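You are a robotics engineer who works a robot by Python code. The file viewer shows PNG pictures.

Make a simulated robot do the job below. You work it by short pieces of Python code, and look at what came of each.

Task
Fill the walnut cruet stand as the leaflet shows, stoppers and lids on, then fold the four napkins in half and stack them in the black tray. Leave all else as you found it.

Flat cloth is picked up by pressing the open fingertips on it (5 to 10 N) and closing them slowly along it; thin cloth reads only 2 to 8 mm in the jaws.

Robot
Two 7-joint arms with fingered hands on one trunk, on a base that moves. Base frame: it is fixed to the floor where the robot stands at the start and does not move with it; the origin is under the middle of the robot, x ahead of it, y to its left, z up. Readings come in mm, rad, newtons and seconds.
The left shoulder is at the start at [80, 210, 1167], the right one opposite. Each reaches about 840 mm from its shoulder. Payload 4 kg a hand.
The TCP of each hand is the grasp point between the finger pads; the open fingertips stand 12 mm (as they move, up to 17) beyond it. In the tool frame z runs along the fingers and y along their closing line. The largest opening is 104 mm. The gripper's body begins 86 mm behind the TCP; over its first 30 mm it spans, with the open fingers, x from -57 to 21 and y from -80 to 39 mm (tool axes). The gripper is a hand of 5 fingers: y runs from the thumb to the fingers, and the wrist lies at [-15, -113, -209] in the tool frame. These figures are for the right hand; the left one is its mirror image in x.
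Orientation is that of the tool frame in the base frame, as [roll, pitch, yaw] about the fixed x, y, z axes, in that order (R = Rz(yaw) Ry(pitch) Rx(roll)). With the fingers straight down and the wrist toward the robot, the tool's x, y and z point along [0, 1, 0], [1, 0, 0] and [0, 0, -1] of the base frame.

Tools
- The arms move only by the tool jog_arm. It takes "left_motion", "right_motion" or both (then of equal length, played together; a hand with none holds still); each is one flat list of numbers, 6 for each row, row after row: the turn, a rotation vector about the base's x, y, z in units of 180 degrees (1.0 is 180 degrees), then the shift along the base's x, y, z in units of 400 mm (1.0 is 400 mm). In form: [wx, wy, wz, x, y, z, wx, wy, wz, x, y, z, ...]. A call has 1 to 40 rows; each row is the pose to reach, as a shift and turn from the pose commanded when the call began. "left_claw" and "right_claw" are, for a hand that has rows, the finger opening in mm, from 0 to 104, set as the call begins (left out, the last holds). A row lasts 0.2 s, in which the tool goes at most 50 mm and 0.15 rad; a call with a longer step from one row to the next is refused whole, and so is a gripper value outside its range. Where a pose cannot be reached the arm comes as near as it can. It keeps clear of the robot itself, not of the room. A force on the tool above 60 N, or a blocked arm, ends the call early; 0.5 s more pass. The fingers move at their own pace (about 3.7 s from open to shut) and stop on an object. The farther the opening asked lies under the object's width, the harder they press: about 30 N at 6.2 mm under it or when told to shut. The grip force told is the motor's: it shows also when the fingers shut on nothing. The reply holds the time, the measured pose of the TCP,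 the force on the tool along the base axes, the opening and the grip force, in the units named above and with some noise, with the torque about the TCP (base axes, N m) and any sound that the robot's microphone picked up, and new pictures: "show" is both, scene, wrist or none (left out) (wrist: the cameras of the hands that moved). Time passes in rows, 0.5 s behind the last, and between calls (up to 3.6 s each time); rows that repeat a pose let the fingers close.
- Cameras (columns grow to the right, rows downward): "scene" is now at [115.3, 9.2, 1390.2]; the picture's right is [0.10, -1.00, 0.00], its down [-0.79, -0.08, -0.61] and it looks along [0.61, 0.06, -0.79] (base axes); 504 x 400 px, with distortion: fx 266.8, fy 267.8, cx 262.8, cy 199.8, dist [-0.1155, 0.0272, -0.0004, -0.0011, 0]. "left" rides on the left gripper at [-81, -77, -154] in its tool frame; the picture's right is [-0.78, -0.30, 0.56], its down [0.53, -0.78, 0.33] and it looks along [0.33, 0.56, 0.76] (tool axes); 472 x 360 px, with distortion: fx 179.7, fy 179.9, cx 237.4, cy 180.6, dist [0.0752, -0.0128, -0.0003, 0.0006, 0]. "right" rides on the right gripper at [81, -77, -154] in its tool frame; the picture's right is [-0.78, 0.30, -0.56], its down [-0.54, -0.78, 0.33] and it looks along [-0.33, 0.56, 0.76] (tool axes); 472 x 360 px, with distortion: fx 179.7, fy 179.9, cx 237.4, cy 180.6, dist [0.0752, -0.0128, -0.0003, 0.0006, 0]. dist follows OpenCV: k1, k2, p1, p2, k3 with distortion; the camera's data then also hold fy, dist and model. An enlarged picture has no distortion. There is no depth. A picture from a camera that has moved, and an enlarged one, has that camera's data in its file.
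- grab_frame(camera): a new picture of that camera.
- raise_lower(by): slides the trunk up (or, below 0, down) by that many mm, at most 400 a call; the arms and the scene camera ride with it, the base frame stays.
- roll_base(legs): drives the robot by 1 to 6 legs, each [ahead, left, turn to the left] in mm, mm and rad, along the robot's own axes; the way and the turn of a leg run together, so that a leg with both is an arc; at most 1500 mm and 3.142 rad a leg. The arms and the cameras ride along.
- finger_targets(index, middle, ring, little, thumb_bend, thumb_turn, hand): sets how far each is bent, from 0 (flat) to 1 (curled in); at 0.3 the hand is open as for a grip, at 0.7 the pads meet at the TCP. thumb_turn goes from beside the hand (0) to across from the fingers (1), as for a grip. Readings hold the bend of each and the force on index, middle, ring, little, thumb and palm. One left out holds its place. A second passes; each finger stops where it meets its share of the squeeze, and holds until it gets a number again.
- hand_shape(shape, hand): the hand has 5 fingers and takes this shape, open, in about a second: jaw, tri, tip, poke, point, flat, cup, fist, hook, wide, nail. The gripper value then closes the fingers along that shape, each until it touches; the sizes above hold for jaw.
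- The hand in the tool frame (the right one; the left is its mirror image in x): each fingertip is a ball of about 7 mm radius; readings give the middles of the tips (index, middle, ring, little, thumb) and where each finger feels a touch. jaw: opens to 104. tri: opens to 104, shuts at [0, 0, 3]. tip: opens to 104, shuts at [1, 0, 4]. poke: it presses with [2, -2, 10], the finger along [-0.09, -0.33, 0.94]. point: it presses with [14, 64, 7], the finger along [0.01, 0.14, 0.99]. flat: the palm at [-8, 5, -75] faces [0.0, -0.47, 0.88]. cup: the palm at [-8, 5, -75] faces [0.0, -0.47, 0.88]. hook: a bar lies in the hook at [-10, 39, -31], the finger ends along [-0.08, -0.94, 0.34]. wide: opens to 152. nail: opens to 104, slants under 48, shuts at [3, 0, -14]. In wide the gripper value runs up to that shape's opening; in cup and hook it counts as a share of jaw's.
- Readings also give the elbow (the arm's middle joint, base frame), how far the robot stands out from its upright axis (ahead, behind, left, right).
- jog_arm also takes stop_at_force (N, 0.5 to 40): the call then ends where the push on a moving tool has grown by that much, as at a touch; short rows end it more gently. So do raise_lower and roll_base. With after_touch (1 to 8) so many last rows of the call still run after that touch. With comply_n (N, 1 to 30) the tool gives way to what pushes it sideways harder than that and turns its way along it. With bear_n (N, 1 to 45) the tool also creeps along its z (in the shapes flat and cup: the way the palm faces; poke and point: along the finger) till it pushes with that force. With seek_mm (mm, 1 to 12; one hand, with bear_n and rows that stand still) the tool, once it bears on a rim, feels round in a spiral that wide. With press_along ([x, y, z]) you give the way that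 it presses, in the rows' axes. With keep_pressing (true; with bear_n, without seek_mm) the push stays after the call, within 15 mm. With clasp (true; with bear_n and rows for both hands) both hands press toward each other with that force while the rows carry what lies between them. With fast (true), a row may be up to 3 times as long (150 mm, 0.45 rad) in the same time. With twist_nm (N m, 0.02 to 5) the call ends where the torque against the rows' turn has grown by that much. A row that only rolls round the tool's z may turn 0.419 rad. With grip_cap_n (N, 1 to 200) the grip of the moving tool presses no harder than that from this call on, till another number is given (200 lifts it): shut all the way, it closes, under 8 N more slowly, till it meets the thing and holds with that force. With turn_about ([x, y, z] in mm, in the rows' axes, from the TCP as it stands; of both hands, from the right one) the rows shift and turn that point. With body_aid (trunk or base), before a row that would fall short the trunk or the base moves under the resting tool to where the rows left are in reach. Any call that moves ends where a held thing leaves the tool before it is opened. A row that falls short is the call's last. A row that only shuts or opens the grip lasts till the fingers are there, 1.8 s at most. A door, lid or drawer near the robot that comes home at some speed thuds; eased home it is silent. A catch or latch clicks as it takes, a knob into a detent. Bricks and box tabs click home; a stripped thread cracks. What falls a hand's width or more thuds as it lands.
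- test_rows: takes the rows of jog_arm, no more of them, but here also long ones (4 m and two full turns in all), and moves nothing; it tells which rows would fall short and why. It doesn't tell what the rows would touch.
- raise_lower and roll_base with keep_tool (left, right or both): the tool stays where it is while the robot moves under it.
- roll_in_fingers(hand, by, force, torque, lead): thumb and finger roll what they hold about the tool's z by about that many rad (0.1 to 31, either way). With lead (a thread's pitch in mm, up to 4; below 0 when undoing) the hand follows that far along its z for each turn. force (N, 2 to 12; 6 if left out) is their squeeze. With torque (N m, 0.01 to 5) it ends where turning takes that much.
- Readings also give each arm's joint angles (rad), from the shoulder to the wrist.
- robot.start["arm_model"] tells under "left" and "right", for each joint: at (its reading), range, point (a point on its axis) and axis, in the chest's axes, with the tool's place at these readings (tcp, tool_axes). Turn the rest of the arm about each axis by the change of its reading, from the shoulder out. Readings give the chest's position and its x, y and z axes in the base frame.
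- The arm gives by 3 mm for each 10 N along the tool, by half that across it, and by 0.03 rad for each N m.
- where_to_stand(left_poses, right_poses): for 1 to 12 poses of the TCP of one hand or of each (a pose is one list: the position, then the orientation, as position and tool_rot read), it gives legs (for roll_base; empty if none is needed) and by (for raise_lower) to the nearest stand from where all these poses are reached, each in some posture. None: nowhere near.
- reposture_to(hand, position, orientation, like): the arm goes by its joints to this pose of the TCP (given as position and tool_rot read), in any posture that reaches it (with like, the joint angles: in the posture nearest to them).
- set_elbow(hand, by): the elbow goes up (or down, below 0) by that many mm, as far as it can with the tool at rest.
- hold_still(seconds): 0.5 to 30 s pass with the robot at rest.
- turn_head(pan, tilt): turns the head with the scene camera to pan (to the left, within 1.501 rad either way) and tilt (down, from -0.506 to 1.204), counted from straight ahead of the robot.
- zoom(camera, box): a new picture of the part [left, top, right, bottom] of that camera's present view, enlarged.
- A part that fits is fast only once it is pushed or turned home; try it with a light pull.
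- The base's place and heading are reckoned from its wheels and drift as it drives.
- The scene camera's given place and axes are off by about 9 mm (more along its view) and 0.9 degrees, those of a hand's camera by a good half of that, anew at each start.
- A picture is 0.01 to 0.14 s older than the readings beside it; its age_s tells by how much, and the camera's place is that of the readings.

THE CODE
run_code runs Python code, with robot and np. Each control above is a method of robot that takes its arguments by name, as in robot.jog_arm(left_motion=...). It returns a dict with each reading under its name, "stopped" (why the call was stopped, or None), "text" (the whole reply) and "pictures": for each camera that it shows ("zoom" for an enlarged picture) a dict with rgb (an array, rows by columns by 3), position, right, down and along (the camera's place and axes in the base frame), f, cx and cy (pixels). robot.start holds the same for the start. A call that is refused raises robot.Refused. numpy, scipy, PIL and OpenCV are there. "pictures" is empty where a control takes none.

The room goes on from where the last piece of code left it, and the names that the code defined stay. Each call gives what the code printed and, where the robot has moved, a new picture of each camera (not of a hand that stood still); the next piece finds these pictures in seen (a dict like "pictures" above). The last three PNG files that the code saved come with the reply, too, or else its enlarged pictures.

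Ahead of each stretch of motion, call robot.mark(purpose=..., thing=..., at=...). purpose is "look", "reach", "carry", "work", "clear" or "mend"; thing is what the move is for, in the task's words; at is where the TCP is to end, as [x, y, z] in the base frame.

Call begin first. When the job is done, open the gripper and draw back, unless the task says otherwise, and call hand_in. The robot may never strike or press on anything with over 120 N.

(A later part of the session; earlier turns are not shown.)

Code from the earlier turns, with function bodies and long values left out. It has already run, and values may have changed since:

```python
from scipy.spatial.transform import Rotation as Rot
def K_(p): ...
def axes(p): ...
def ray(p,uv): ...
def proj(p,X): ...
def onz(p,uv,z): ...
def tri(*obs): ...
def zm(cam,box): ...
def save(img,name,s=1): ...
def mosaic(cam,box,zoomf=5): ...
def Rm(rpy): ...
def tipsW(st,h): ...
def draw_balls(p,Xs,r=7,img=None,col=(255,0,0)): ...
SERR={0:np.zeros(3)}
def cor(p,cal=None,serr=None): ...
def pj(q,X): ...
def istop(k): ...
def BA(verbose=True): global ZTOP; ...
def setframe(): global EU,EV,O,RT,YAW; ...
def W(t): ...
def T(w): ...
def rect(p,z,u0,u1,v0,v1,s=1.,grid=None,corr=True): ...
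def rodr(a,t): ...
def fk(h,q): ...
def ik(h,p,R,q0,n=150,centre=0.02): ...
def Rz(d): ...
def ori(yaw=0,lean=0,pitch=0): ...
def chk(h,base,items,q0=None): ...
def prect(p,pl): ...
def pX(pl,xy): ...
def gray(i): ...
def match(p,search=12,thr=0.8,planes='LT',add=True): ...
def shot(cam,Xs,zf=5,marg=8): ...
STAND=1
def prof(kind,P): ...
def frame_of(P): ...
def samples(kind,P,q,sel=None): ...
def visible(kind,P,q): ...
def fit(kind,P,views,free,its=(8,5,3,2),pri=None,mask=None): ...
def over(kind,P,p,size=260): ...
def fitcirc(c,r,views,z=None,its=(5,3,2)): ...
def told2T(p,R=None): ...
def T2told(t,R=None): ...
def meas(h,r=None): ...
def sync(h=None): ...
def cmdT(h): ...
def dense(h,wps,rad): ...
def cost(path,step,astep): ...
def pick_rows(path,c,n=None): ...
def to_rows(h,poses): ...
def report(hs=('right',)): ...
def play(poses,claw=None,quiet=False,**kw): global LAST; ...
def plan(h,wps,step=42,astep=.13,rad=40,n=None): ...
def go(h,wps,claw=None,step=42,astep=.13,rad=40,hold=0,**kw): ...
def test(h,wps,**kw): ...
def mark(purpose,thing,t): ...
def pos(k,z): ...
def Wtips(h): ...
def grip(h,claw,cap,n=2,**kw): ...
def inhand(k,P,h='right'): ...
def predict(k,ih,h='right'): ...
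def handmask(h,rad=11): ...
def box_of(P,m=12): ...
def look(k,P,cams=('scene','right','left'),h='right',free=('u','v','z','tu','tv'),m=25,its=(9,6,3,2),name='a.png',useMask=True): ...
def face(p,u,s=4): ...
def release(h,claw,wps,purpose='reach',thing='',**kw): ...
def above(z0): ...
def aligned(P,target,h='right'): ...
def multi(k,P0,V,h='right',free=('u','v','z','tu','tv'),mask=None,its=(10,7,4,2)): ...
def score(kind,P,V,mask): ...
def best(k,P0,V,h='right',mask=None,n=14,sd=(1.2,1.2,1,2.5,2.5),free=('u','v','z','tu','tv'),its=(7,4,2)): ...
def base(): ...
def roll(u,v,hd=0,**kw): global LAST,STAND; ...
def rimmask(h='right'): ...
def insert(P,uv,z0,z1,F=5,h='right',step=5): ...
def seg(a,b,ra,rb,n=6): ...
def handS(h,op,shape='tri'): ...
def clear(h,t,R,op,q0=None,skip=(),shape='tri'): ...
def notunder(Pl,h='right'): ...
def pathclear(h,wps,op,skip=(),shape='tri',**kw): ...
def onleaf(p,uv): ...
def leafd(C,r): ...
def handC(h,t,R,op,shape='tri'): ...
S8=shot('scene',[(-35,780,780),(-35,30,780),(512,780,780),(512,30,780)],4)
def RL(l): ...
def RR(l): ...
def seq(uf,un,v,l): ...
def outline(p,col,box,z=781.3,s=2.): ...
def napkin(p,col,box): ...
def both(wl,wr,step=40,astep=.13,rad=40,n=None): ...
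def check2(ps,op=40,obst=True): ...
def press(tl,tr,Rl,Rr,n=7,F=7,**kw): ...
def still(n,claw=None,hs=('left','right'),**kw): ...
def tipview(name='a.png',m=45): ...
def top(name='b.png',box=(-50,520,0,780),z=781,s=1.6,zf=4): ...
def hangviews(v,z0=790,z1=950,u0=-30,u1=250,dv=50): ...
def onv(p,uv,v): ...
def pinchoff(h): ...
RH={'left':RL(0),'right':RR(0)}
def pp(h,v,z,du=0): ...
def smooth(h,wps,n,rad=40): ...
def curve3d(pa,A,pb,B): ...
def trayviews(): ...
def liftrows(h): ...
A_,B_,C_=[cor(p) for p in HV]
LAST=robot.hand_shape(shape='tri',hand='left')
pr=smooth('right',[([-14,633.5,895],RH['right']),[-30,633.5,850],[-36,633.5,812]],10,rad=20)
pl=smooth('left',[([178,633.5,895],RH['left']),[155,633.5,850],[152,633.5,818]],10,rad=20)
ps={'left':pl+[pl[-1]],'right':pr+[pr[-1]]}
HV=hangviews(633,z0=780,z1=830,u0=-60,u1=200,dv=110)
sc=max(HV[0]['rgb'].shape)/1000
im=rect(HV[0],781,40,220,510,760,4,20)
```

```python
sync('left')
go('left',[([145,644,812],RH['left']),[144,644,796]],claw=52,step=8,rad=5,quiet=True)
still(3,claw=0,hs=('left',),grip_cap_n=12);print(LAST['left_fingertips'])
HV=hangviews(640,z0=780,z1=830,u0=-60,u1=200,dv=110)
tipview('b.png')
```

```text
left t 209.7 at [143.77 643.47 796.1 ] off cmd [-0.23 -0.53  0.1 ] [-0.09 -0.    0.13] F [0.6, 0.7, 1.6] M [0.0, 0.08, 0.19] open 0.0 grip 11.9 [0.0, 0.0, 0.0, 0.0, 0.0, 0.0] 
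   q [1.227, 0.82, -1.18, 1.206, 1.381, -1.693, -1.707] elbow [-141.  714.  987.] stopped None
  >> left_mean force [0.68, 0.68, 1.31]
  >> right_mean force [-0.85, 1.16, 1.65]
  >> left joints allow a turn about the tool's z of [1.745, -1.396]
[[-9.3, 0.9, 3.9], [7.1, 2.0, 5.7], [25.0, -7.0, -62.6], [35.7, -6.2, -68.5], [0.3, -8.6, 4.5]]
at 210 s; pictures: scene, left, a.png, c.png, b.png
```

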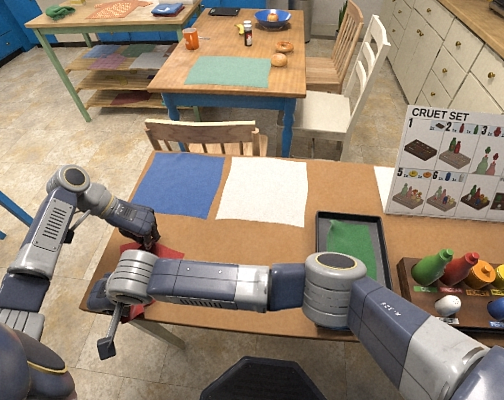

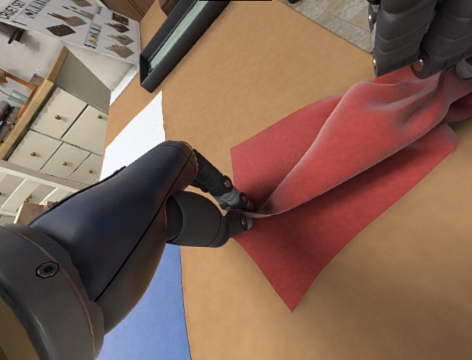

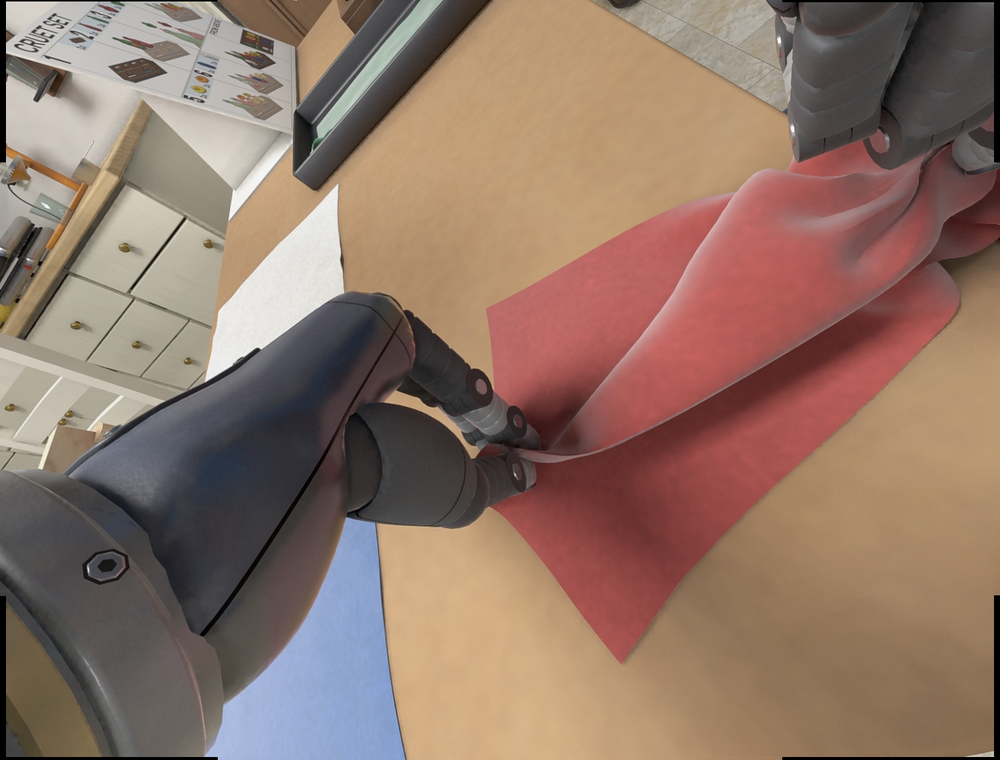

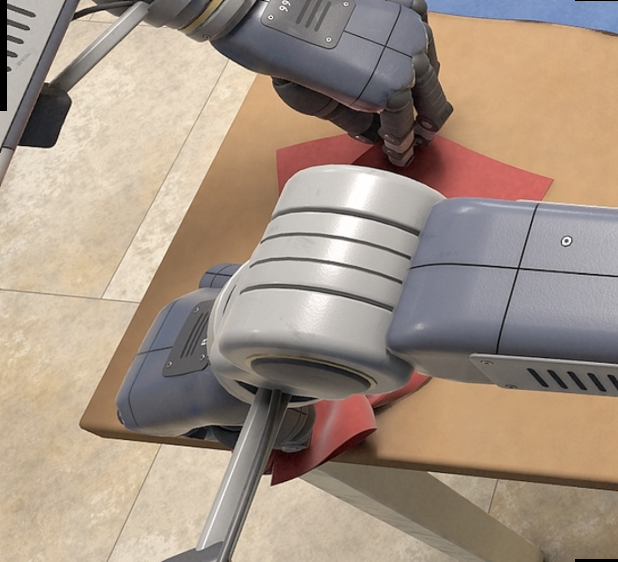

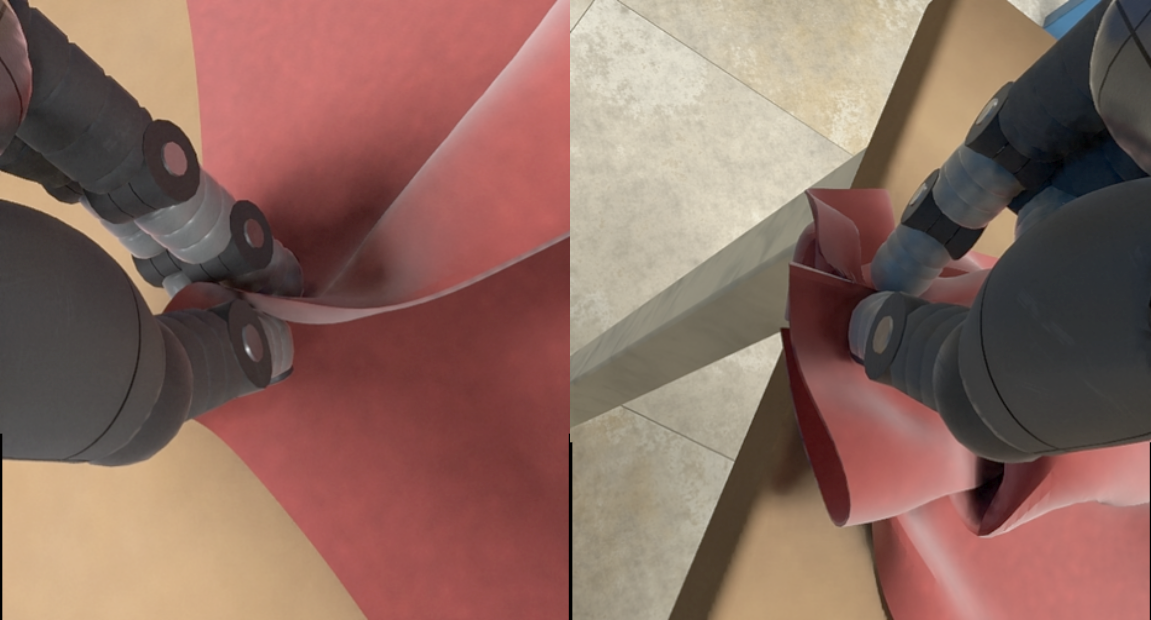

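```python
sync()
def pinchoff(h):
    t=np.array(LAST[h+'_fingertips']);f=(t[0]+t[1])/2 if LAST[h+'_shape']=='tri' else t[0];return meas(h)[1]@((f+t[4])/2)
OFF={h:pinchoff(h) for h in('left','right')};P0={h:meas(h)[0]+OFF[h] for h in OFF};print(OFF,P0)
mark('work','red napkin',[168,635,938])
E={'left':np.array([168,635,935.]),'right':np.array([-14,635,935.])}
fs=[.03,.08,.15,.24,.35,.47,.6,.73,.84,.93,.98,1]
play({h:[(P0[h]+(E[h]-P0[h])*np.array([f**2,f,f])-OFF[h],RH[h]) for f in fs] for h in OFF});print(LAST['left_fingertips'],LAST['right_fingertips'])
HV=hangviews(635,u0=-70,u1=220)
```

```text
{'left': array([-0.41,  3.57, -4.66]), 'right': array([-0.56,  3.05, -2.35])} {'left': array([143.36, 647.03, 791.44]), 'right': array([-36.46, 636.87, 809.65])}
left t 212.6 at [168.07 631.65 939.6 ] off cmd [-0.34  0.21 -0.06] [-0.09  0.11 -0.27] F [0.9, 0.8, -0.4] M [-0.15, 0.16, -0.18] open 0.0 grip 11.6 [0.1, 0.0, 0.1, 0.0, 0.0, 0.0] 
   q [1.157, 1.122, -1.127, 1.328, 1.672, -1.798, -1.415] elbow [-105.  756. 1059.] stopped None
right t 212.6 at [-13.61 631.97 937.9 ] off cmd [-0.16  0.01  0.55] [-0.09 -0.    0.11] F [-0.2, 0.2, 1.1] M [-0.1, 0.1, -0.09] open 5.7 grip 15.3 [0.0, 0.0, 0.1, 0.1, 0.0, 0.1] 
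   q [-0.637, 1.131, -1.051, 1.185, 0.916, -1.185, 0.049] elbow [  29.  230. 1060.] stopped None
  >> left joints allow a turn about the tool's z of [1.745, -1.92]
  >> right joints allow a turn about the tool's z of [0.698, -1.222]
[[-9.3, 0.9, 3.9], [7.1, 2.0, 5.7], [25.6, -4.0, -64.8], [37.3, -5.3, -71.4], [0.3, -8.6, 4.5]] [[1.2, 10.6, 2.9], [-7.9, -2.9, -58.4], [-25.3, -5.7, -64.9], [-36.2, -5.1, -71.3], [-0.1, -4.5, 1.8]]
at 213 s; pictures: scene, right, left, a.png, b.png, c.png
```

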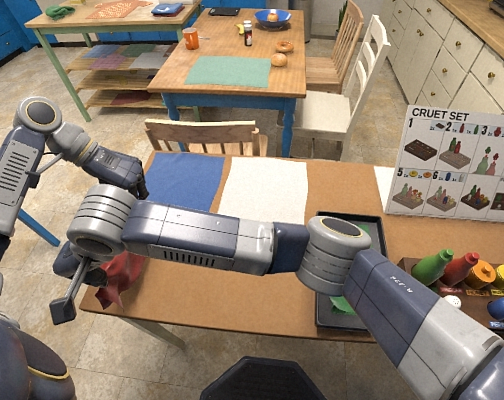

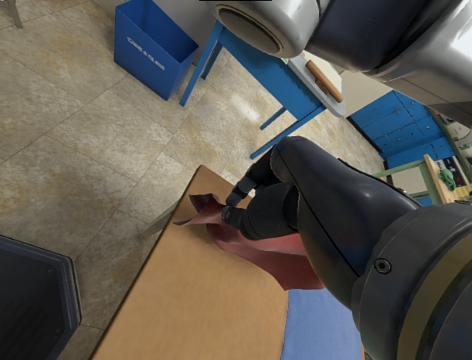

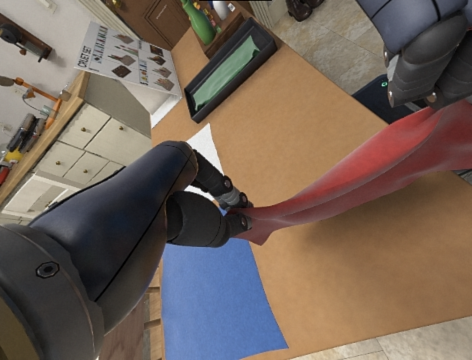

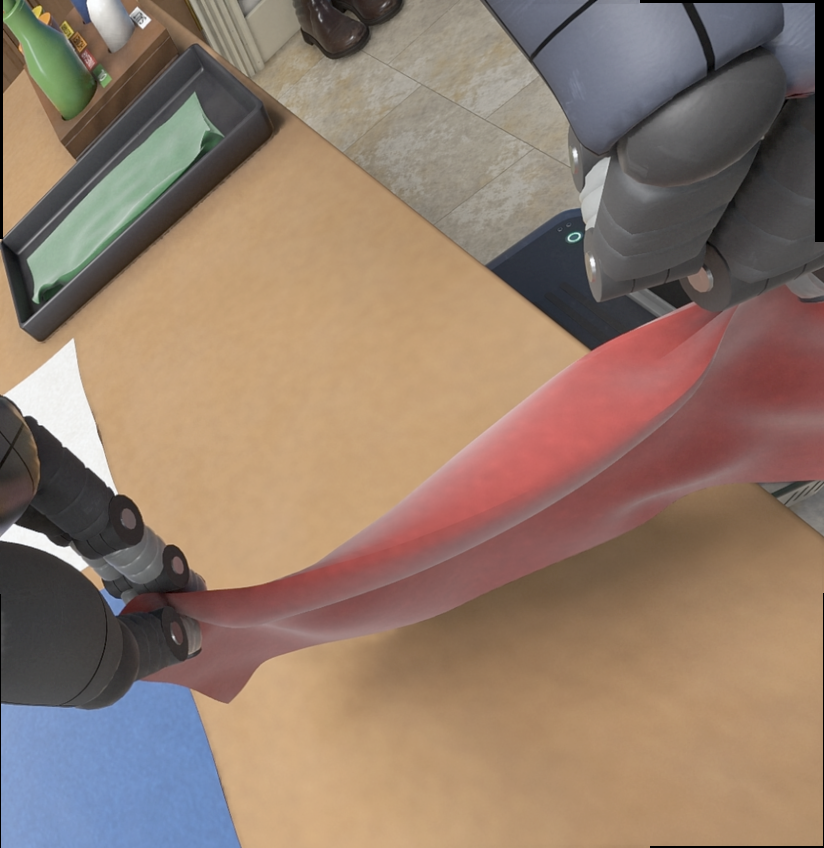

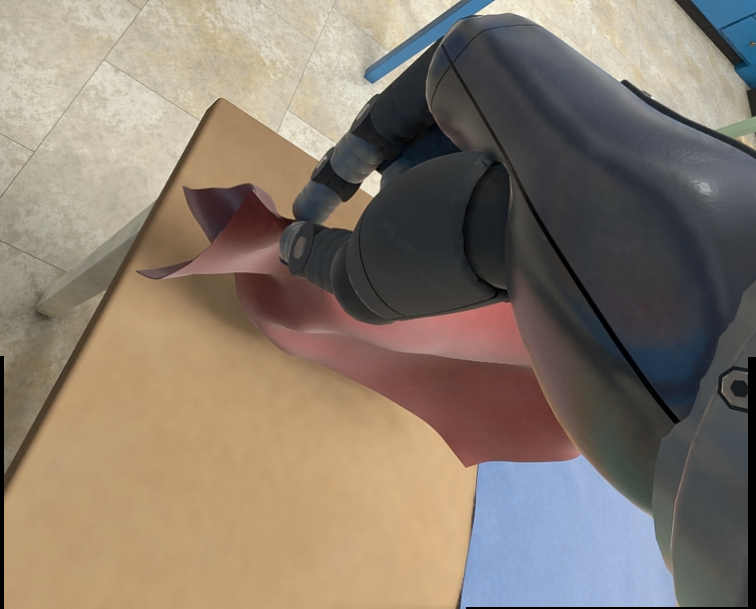

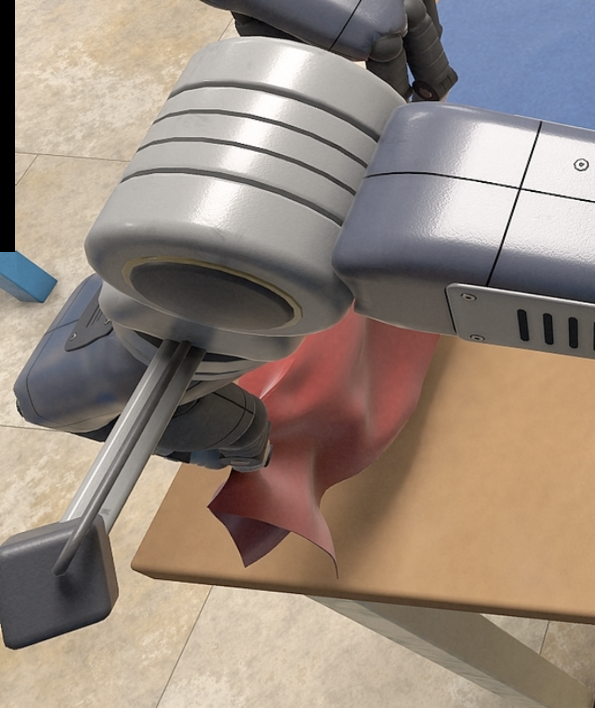

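```python
sync();OFF={h:pinchoff(h) for h in('left','right')}
OFT={h:meas(h)[1].T@OFF[h] for h in OFF}
PU={'left':233.,'right':47.}
def pp(h,v,z,du=0,R=None):
    R=RH[h] if R is None else R
    return (np.array([PU[h]+du,v,z])-R@OFT[h],R)
def wps(h):
    R2=RH[h] if h=='left' else RR(11)
    return [pp(h,420,938,-20),pp(h,275,925),pp(h,228,897)],[pp(h,190,880),pp(h,150,858,R=R2),pp(h,110,832,R=R2),pp(h,76,806,R=R2)]
def timed(h,W_,speeds,rad=25):
    "rows along the waypoints at the given mm per row for each leg, eased at both ends"
    path=dense(h,W_,rad);P=np.array([p[0] for p in path]);s=np.r_[0,np.cumsum(np.linalg.norm(np.diff(P,axis=0),axis=1))]
    Q=np.array([cmdT(h)[0]]+[(w[0] if isinstance(w,tuple) else w) for w in W_]);sl=np.r_[0,np.cumsum(np.linalg.norm(np.diff(Q,axis=0),axis=1))];sl*=s[-1]/sl[-1]
    v=np.interp(s,sl,speeds);t=np.r_[0,np.cumsum(np.diff(s)/((v[1:]+v[:-1])/2))];return path,t
def timed2(WW,speeds,rad=25):
    D={h:timed(h,WW[h],speeds,rad) for h in WW};n=int(np.ceil(max(d[1][-1] for d in D.values())));out={}
    for h,(path,t) in D.items():
        out[h]=[]
        for x in np.linspace(0,t[-1],n+1)[1:]:
            i=min(max(np.searchsorted(t,x)-1,0),len(t)-2);f=np.clip((x-t[i])/max(t[i+1]-t[i],1e-9),0,1);a,b=path[i],path[i+1]
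            out[h].append((a[0]+f*(b[0]-a[0]),Rot.from_rotvec(Rot.from_matrix(b[1]@a[1].T).as_rotvec()*f).as_matrix()@a[1]))
    return out
ps=timed2({h:sum(wps(h),[]) for h in OFF},[12,38,26,16,14,14,12,7]);print(len(ps['left']),[round(float(np.linalg.norm(a[0]+a[1]@OFT['left']-b[0]-b[1]@OFT['right']))) for a,b in zip(ps['left'],ps['right'])])
check2(ps,op=6)
```

```text
32 [182, 182, 183, 183, 183, 184, 184, 185, 185, 186, 186, 186, 186, 186, 186, 186, 186, 186, 186, 186, 186, 186, 186, 186, 186, 186, 186, 186, 186, 186, 186, 186]
hand-hand [62, 62, 62, 62, 62, 63, 63, 63, 64, 64, 64, 64, 64, 64, 64, 64, 64, 64, 64, 64, 66, 68, 72, 74, 74, 74, 74, 74, 74, 74, 74, 74] 
room {'gb': 40, 'rb': 78, 'oj': 138, 'yj': 190, 'pep': 144, 'salt': 55, 'leaf': 64}
every row is in reach
at 213 s; pictures: scene
```

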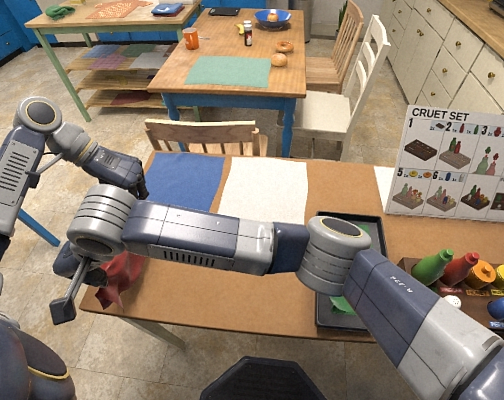

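```python
mark('carry','red napkin',ps['left'][-1][0])
play(ps);print(LAST['left_fingertips'],LAST['right_fingertips'])
TV=trayviews()
```

```text
left t 220.8 at [233.88  72.44 811.  ] off cmd [0.48 0.01 0.35] [0.09 0.11 0.24] F [-1.4, 1.3, -0.6] M [-0.09, -0.19, 0.11] open 0.0 grip 12.4 [0.0, 0.0, 0.0, 0.0, 0.0, 0.0] 
   q [-0.393, 1.143, -1.122, 0.49, 1.501, -0.946, -0.941] elbow [  61.  419. 1065.] stopped None
right t 220.8 at [ 46.7   73.16 807.7 ] off cmd [-0.39  0.21 -0.71] [ 0.09 -0.12 -0.16] F [0.4, -0.4, 2.5] M [0.02, 0.09, 0.1] open 5.7 grip 15.3 [0.0, 0.1, 0.0, 0.0, 0.0, 0.0] 
   q [1.803, 0.845, -1.922, 1.939, 1.381, -1.251, -1.464] elbow [-267. -133. 1003.] stopped None
  >> left joints allow a turn about the tool's z of [0.175, -1.92]
  >> right joints allow a turn about the tool's z of [0.698, -3.665]
[[-9.3, 0.9, 3.9], [7.1, 2.0, 5.7], [25.6, -4.0, -64.8], [37.3, -5.3, -71.4], [0.3, -8.6, 4.5]] [[1.2, 10.6, 2.9], [-7.9, -2.9, -58.4], [-25.3, -5.7, -64.9], [-36.2, -5.1, -71.3], [-0.1, -4.5, 1.8]]
at 221 s; pictures: scene, right, left, a.png, b.png, c.png
```

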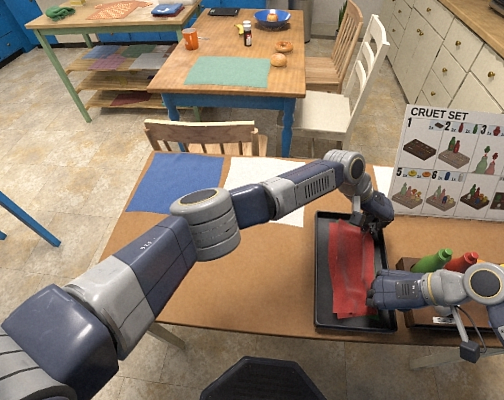

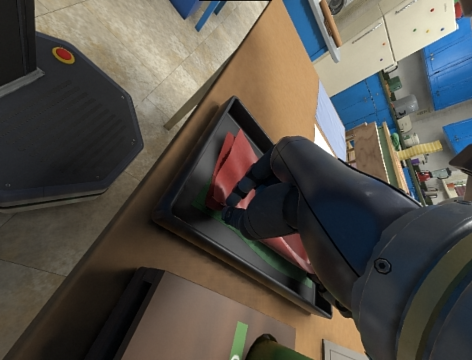

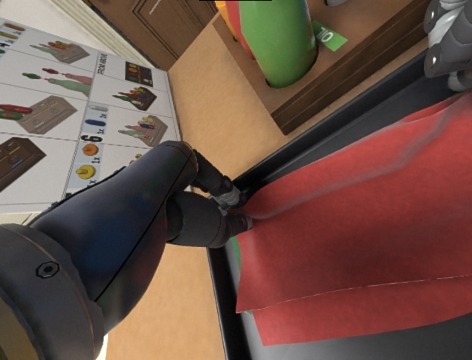

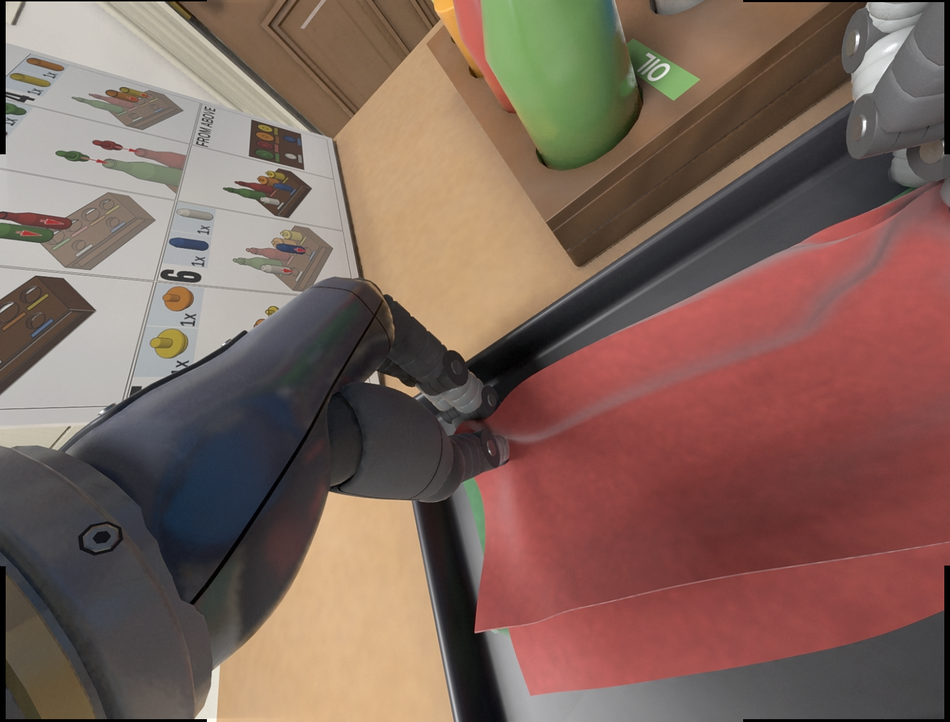

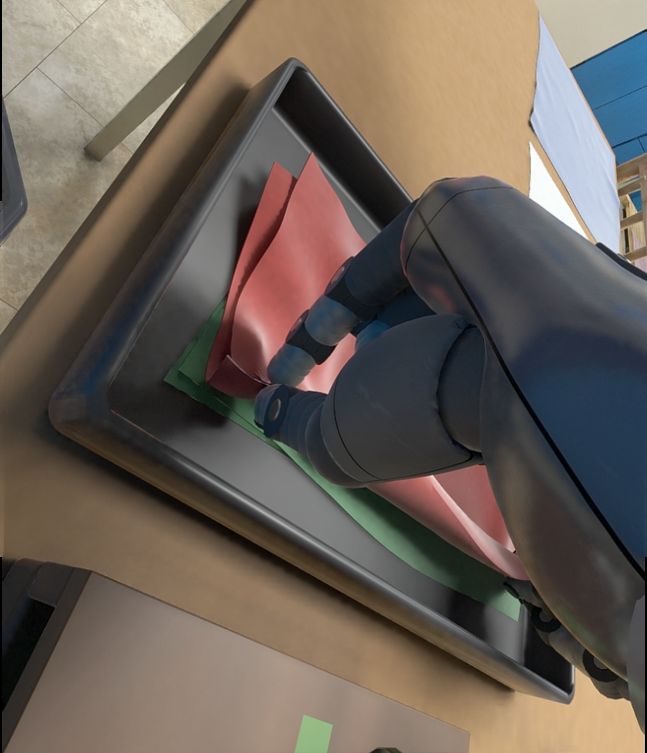

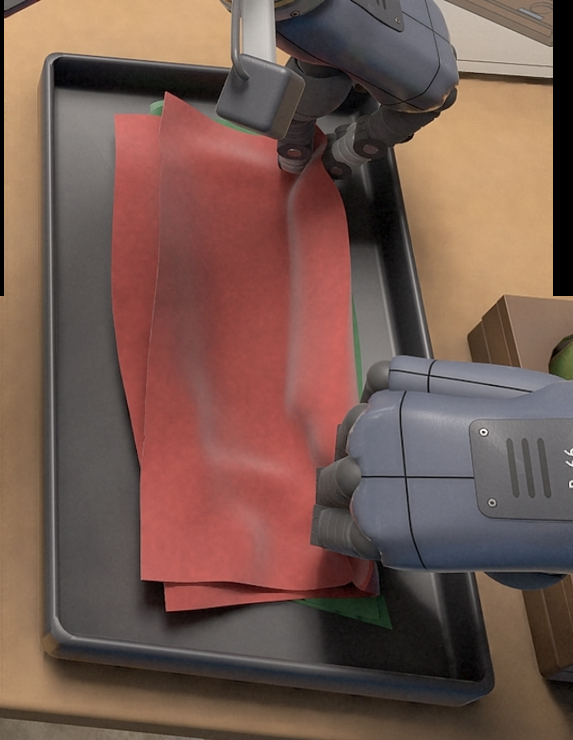

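```python
def tv(i,uv,lim=950): 
    s=max(1,max(TV[i]['rgb'].shape)/lim);return (cor(TV[i]),np.array(uv)*s)
for nm,ob in dict(upFar=[tv(0,(476,631)),tv(2,(165,92))],loFar=[tv(0,(532,694)),tv(2,(115,114))],upNear=[tv(1,(311,152)),tv(2,(141,579))],loNear=[tv(1,(274,162)),tv(2,(166,610))],gFar=[tv(0,(503,633)),tv(2,(152,108))],gNear=[tv(1,(164,380)),tv(2,(391,628))]).items():
    X,e=tri(*ob);print(nm,T(X),e)
s0=max(1,max(TV[0]['rgb'].shape)/950)
curve3d(TV[0],[(np.array(a)*s0).round() for a in((560,613),(680,587),(800,567),(940,543))],TV[2],[(165,92),(160,150),(158,260),(152,350),(143,440),(141,579)])
curve3d(TV[0],[(np.array(a)*s0).round() for a in((650,680),(800,655),(940,612))],TV[2],[(115,114),(114,200),(111,280),(118,360),(133,430),(141,470)])
```

```text
upFar [263.65 146.83 812.62] [0.0, 0.0]
loFar [254.12 171.38 801.44] [0.2, 0.2]
upNear [ 16.54 172.95 808.02] [0.1, 0.1]
loNear [  7.37 161.22 799.44] [0.1, 0.1]
gFar [261.35 150.78 798.72] [0.6, 0.6]
gNear [ 13.92  61.74 784.8 ] [0.4, 0.4]
[790. 865.] [228.7  150.83 809.36] 0.6
[960. 829.] [184.72 154.9  809.97] 0.1
[1129.  800.] [152.29 159.12 816.6 ] 0.2
[1327.  766.] [123.38 162.93 817.06] 0.1
[918. 960.] [207.32 175.09 807.06] 0.0
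[1129.  925.] [164.99 178.16 806.39] 0.0
[1327.  864.] [130.66 177.4  802.71] 0.1
at 221 s; pictures: none, as the robot has not moved
```

```python
mark('clear','red napkin',cmdT('left')[0]+[0,25,75])
play({h:[(cmdT(h)[0]+[0,dv,z],cmdT(h)[1]) for dv,z in((0,0),(0,0),(0,0),(0,2),(0,8),(0,18),(2,32),(8,48),(18,62),(30,72))] for h in OFF},claw=24)
TV=trayviews()
```

```text
left t 224.2 at [233.18 103.16 882.7 ] off cmd [-0.22  0.74  0.05] [0.09 0.   0.24] F [1.2, 0.6, 0.0] M [0.01, -0.03, -0.04] open 24.5 grip 0.1 [0.1, 0.1, 0.0, 0.1, 0.0, 0.0] 
   q [-0.202, 1.199, -1.173, 0.801, 1.452, -1.072, -0.747] elbow [  79.  468. 1082.] stopped None
right t 224.2 at [ 46.03 102.87 880.  ] off cmd [-1.06 -0.08 -0.41] [ 0.09 -0.12 -0.11] F [-0.2, -0.4, 1.6] M [-0.05, 0.01, -0.08] open 26.3 grip 0.1 [0.1, 0.0, 0.1, 0.0, 0.1, 0.0] 
   q [1.651, 0.967, -1.773, 2.122, 1.456, -1.276, -1.187] elbow [-235. -162. 1031.] stopped None
  >> left joints allow a turn about the tool's z of [0.524, -2.443]
  >> right joints allow a turn about the tool's z of [0.873, -3.84]
at 224 s; pictures: scene, right, left, a.png, b.png, c.png
```

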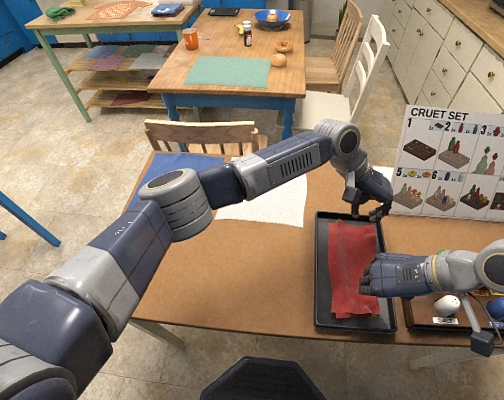

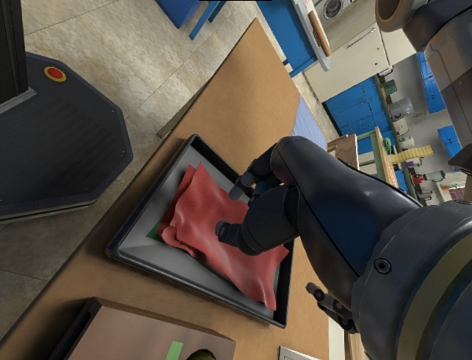

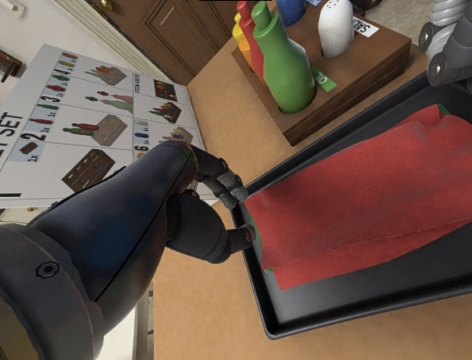

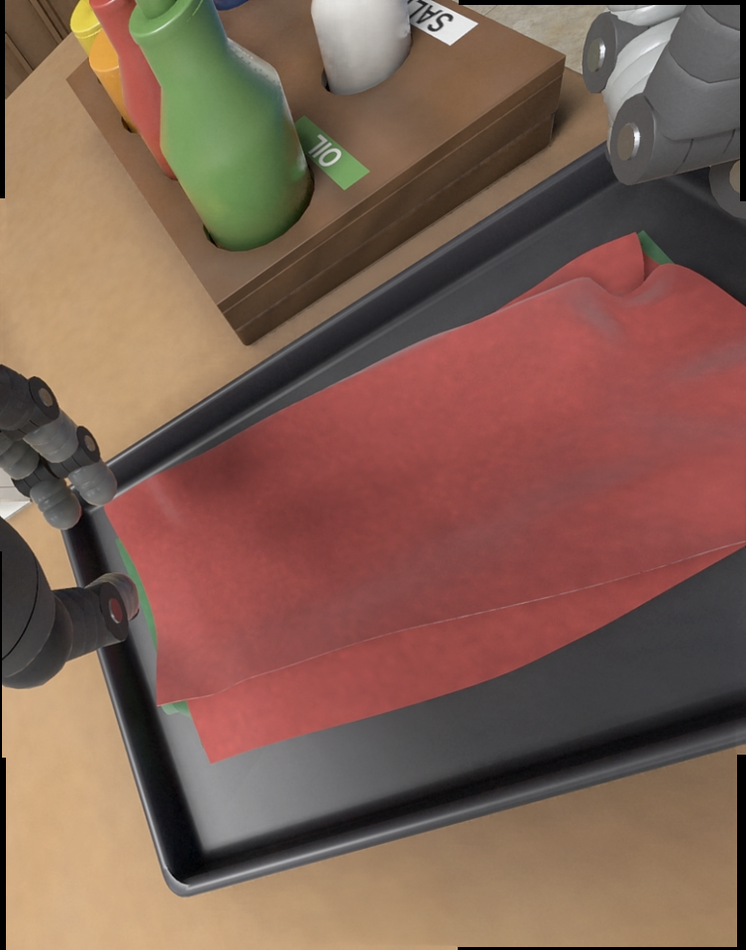

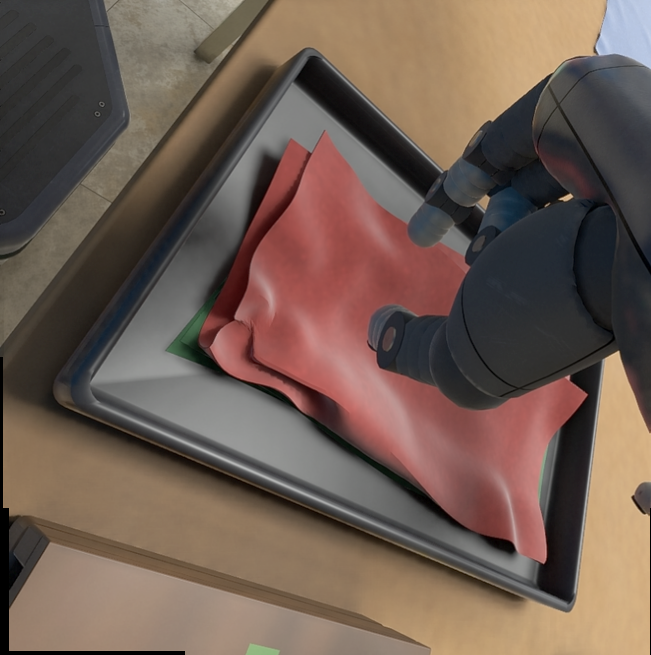

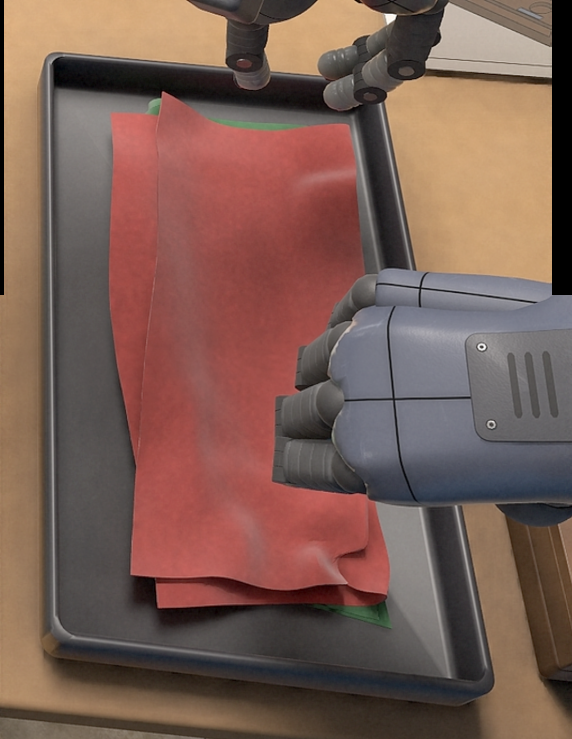

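```python
Rc=mosaic('right',[0,0,170,230],3);Rc['stand']=STAND;save((255*(Rc['rgb']/255.)**.6).astype(np.uint8),'a.png')
for args in (dict(u=-150,v=420,hd=0,z=1130),dict(u=-150,v=400,hd=-8,z=1160),dict(u=-180,v=420,hd=-12,z=1150)):
    u,v,hd,z=args.values();b=np.array([u,v,z]);sl=b+Rz(hd)@[77.4,209,0];sr=b+Rz(hd)@[77.4,-211,0];print(args)
    for nm,h,t in(('white','left',(470,360,792)),('blue','left',(468,631,792)),('white','right',(287,363,792)),('blue','right',(283,635,792)),('tray','left',(233,40,940)),('tray','left',(233,72,820)),('tray','right',(47,40,940)),('tray','right',(47,165,820))):
        R=RH[h];w=np.array(t)+R@[15 if h=='left' else -15,-113,-209];print('  ',nm,h,round(np.linalg.norm(w-(sl if h=='left' else sr))),end='')
    print()
```

```text
{'u': -150, 'v': 420, 'hd': 0, 'z': 1130}
   white left 593   blue left 582   white right 398   blue right 502   tray left 574   tray left 557   tray right 313   tray right 230
{'u': -150, 'v': 400, 'hd': -8, 'z': 1160}
   white left 566   blue left 570   white right 440   blue right 550   tray left 531   tray left 521   tray right 302   tray right 246
{'u': -180, 'v': 420, 'hd': -12, 'z': 1150}
   white left 582   blue left 580   white right 477   blue right 571   tray left 550   tray left 538   tray right 343   tray right 283
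at 224 s; pictures: a.png
```

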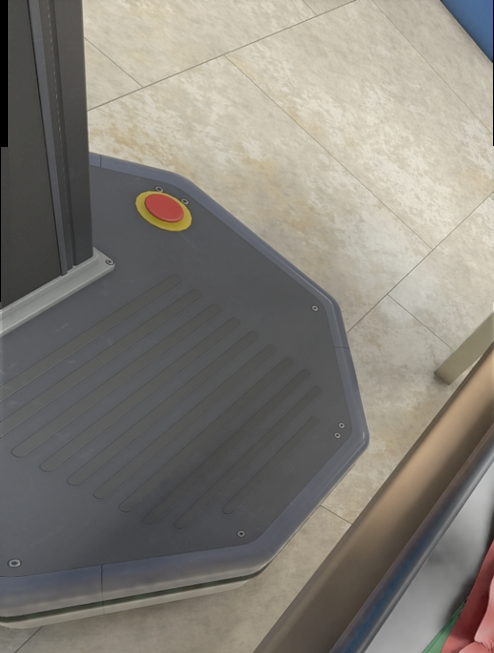

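```python
Sc=mosaic('scene',[190,335,340,400],4);Sc['stand']=STAND;save(Sc['rgb'],'a.png');b,_=base()
for z in(180,220,260,300):
    print(z,[ (T(onz(cor(Rc),uv,z))-b)[:2].round().tolist() for uv in((92,262),(0,310),(368,440),(265,563),(335,298),(190,175))])
p=dict(robot.grab_frame(camera='scene')['pictures']['scene']);p['cam']='scene';p['stand']=STAND
for z in(180,220,260,300): print(z,[(T(onz(cor(p),uv,z))-b)[:2].round().tolist() for uv in((244,357),(293,362),(203,390))])
```

```text
180 [[-97.0, 110.0], [-100.0, 6.0], [241.0, 127.0], [245.0, -91.0], [83.0, 286.0], [-125.0, 292.0]]
220 [[-82.0, 92.0], [-85.0, -7.0], [240.0, 108.0], [243.0, -99.0], [89.0, 259.0], [-108.0, 265.0]]
260 [[-67.0, 74.0], [-70.0, -20.0], [239.0, 89.0], [242.0, -108.0], [96.0, 233.0], [-92.0, 238.0]]
300 [[-52.0, 55.0], [-55.0, -34.0], [238.0, 70.0], [241.0, -117.0], [102.0, 206.0], [-76.0, 211.0]]
180 [[244.0, 108.0], [245.0, -93.0], [106.0, 251.0]]
220 [[240.0, 105.0], [241.0, -90.0], [106.0, 243.0]]
260 [[236.0, 102.0], [237.0, -86.0], [107.0, 236.0]]
300 [[232.0, 99.0], [233.0, -83.0], [108.0, 228.0]]
at 224 s; pictures: a.png
```

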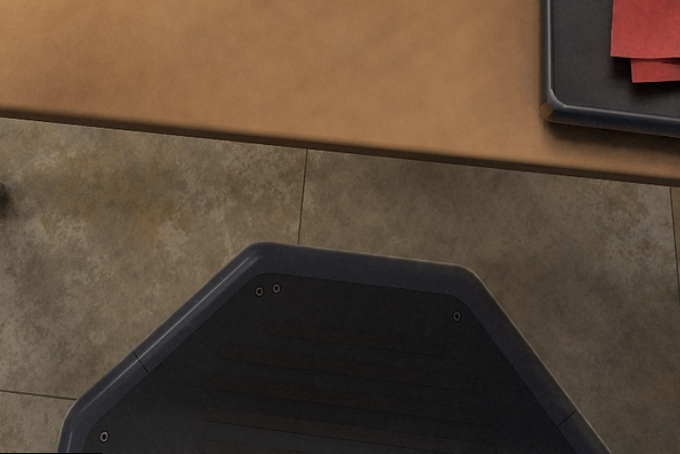

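```python
napkin(S8,'white',(240,512,220,497));napkin(S8,'blue',(238,512,495,770))
mark('reach','white napkin',[334,140,883])
roll(-142,398,-8)
S10=shot('scene',[(-10,30,780),(-10,-300,780),(460,7,1040),(467,-412,1040)],4);match(S10,search=18)
L10=shot('left',[(313,7,785),(460,7,1040),(400,-200,920),(313,-200,785),(0,0,825),(0,-270,825)],4);match(L10,search=18)
R10=shot('right',[(0,0,825),(0,-270,825),(150,0,825),(150,-270,825)],4);match(R10,search=18,planes='T')
save(S10['rgb'],'a.png');print(meas('left')[0],meas('right')[0]);report(('left','right'))
```

```text
white corners [498.5 483.5 497.  236.5 248.  487.5 246.5 240. ] area 61614.75
  u 264 v 240.5 486.5 mid 363.5
  u 309 v 238.5 485.0 mid 361.75
  u 354 v 233.0 484.5 mid 358.75
  u 399 v 230.5 481.5 mid 356.0
  u 443 v 234.0 479.0 mid 356.5
  u 488 v 236.0 482.5 mid 359.25
  mid line 361.875 253.5 505.5
blue corners [494.5 754.  493.  509.5 246.5 758.5 246.5 514.5] area 60680.25
  u 263 v 513.0 757.0 mid 635.0
  u 307 v 510.5 755.5 mid 633.0
  u 352 v 505.5 755.5 mid 630.5
  u 396 v 503.5 752.0 mid 627.75
  u 441 v 506.5 749.5 mid 628.0
  u 485 v 508.5 753.0 mid 630.75
  mid line 634.125 251.0 501.5
None (array([-144.47,  394.53, 1197.8 ]), np.float64(-7.680688148804627))
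scene [('L', 17, array([8.25, 3.55], dtype=float32)), ('T', 3, array([1.44, 1.49], dtype=float32))]
left [('L', 3, array([8.76, 0.82], dtype=float32)), ('T', 1, array([2.04, 2.98], dtype=float32))]
right []
[331.91 136.92 882.9 ] [146.59 162.47 879.9 ]
left t 226.2 at [331.91 136.92 882.9 ] off cmd [0. 0. 0.] [0. 0. 0.] F [0.2, 0.4, -3.7] M [-0.22, 0.04, 0.01] open 24.5 grip 0.1 [0.1, 0.0, 0.1, 0.1, 0.0, 0.1] 
   q [-0.208, 1.201, -1.171, 0.794, 1.454, -1.073, -0.75] elbow [ 227.  519. 1082.] stopped None
right t 226.2 at [146.59 162.47 879.9 ] off cmd [0. 0. 0.] [0. 0. 0.] F [-0.9, 0.3, -0.3] M [-0.02, -0.08, -0.23] open 26.3 grip 0.0 [0.0, 0.0, 0.0, 0.1, 0.0, 0.0] 
   q [1.651, 0.965, -1.773, 2.121, 1.456, -1.274, -1.189] elbow [-168.  -61. 1030.] stopped None
at 226 s; pictures: scene, right, left, a.png
```

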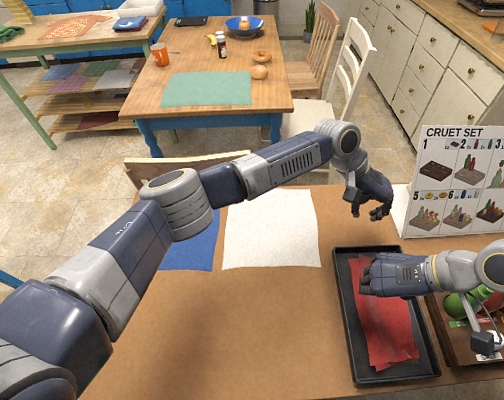

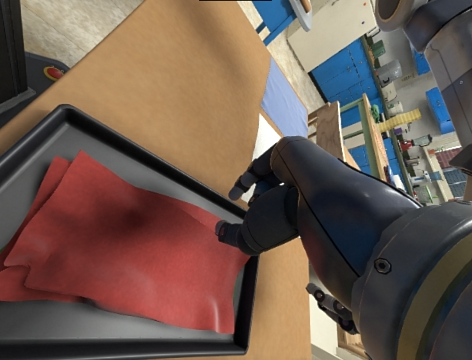

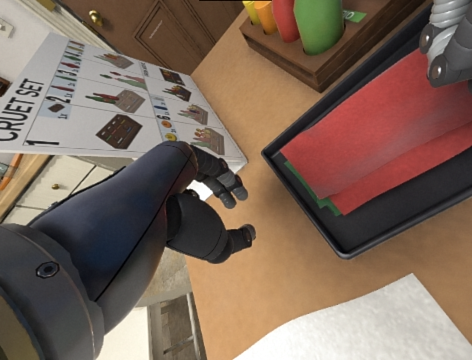

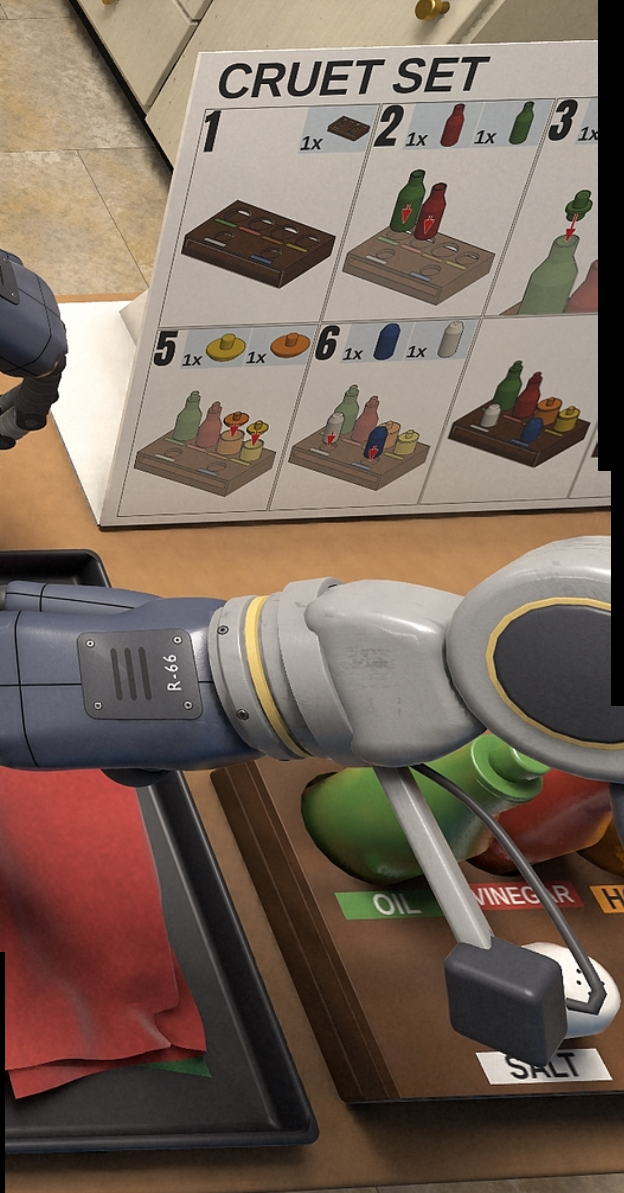

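```python
sol=BA(False);setframe();print(SERR,base())
Sw=top('a.png',box=(230,520,215,505),s=2.5);napkin(Sw,'white',(240,512,220,497))
sync()
uf,un,vf,vn=471,286,358,362.5
ps=both([([uf-15,vf-50,872],RH['left']),[uf,vf,845],[uf,vf,800]],[([un-15,vn-50,872],RH['right']),[un,vn,845],[un,vn,800]],rad=30)
for h in ps: ps[h]+=[ps[h][-1]]
check2(ps)
```

```text
{0: array([0., 0., 0.]), 1: array([-0.53,  0.23,  0.1 ]), 2: array([0.26, 1.56, 0.21]), 3: array([0.64, 2.71, 0.31]), 4: array([0.08, 2.98, 0.17])} (array([-143.81,  395.43, 1197.8 ]), np.float64(-7.815236720904972))
white corners [444.5 479.  497.  236.5 248.  487.5 246.5 241. ] area 56916.5
  u 264 v 241.0 486.5 mid 363.75
  u 309 v 239.5 485.0 mid 362.25
  u 353 v 233.5 485.0 mid 359.25
  u 398 v 231.0 481.5 mid 356.25
  u 442 v 233.5 479.5 mid 356.5
  u 486 v 236.0 372.0 mid 304.0
  mid line 361.0 253.5 493.5
hand-hand [72, 69, 65, 62, 59, 56, 58, 60, 60, 59, 59] 
room {'gb': 37, 'rb': 81, 'oj': 147, 'yj': 193, 'pep': 146, 'salt': 101, 'leaf': 96}
every row is in reach
at 226 s; pictures: scene, a.png
```

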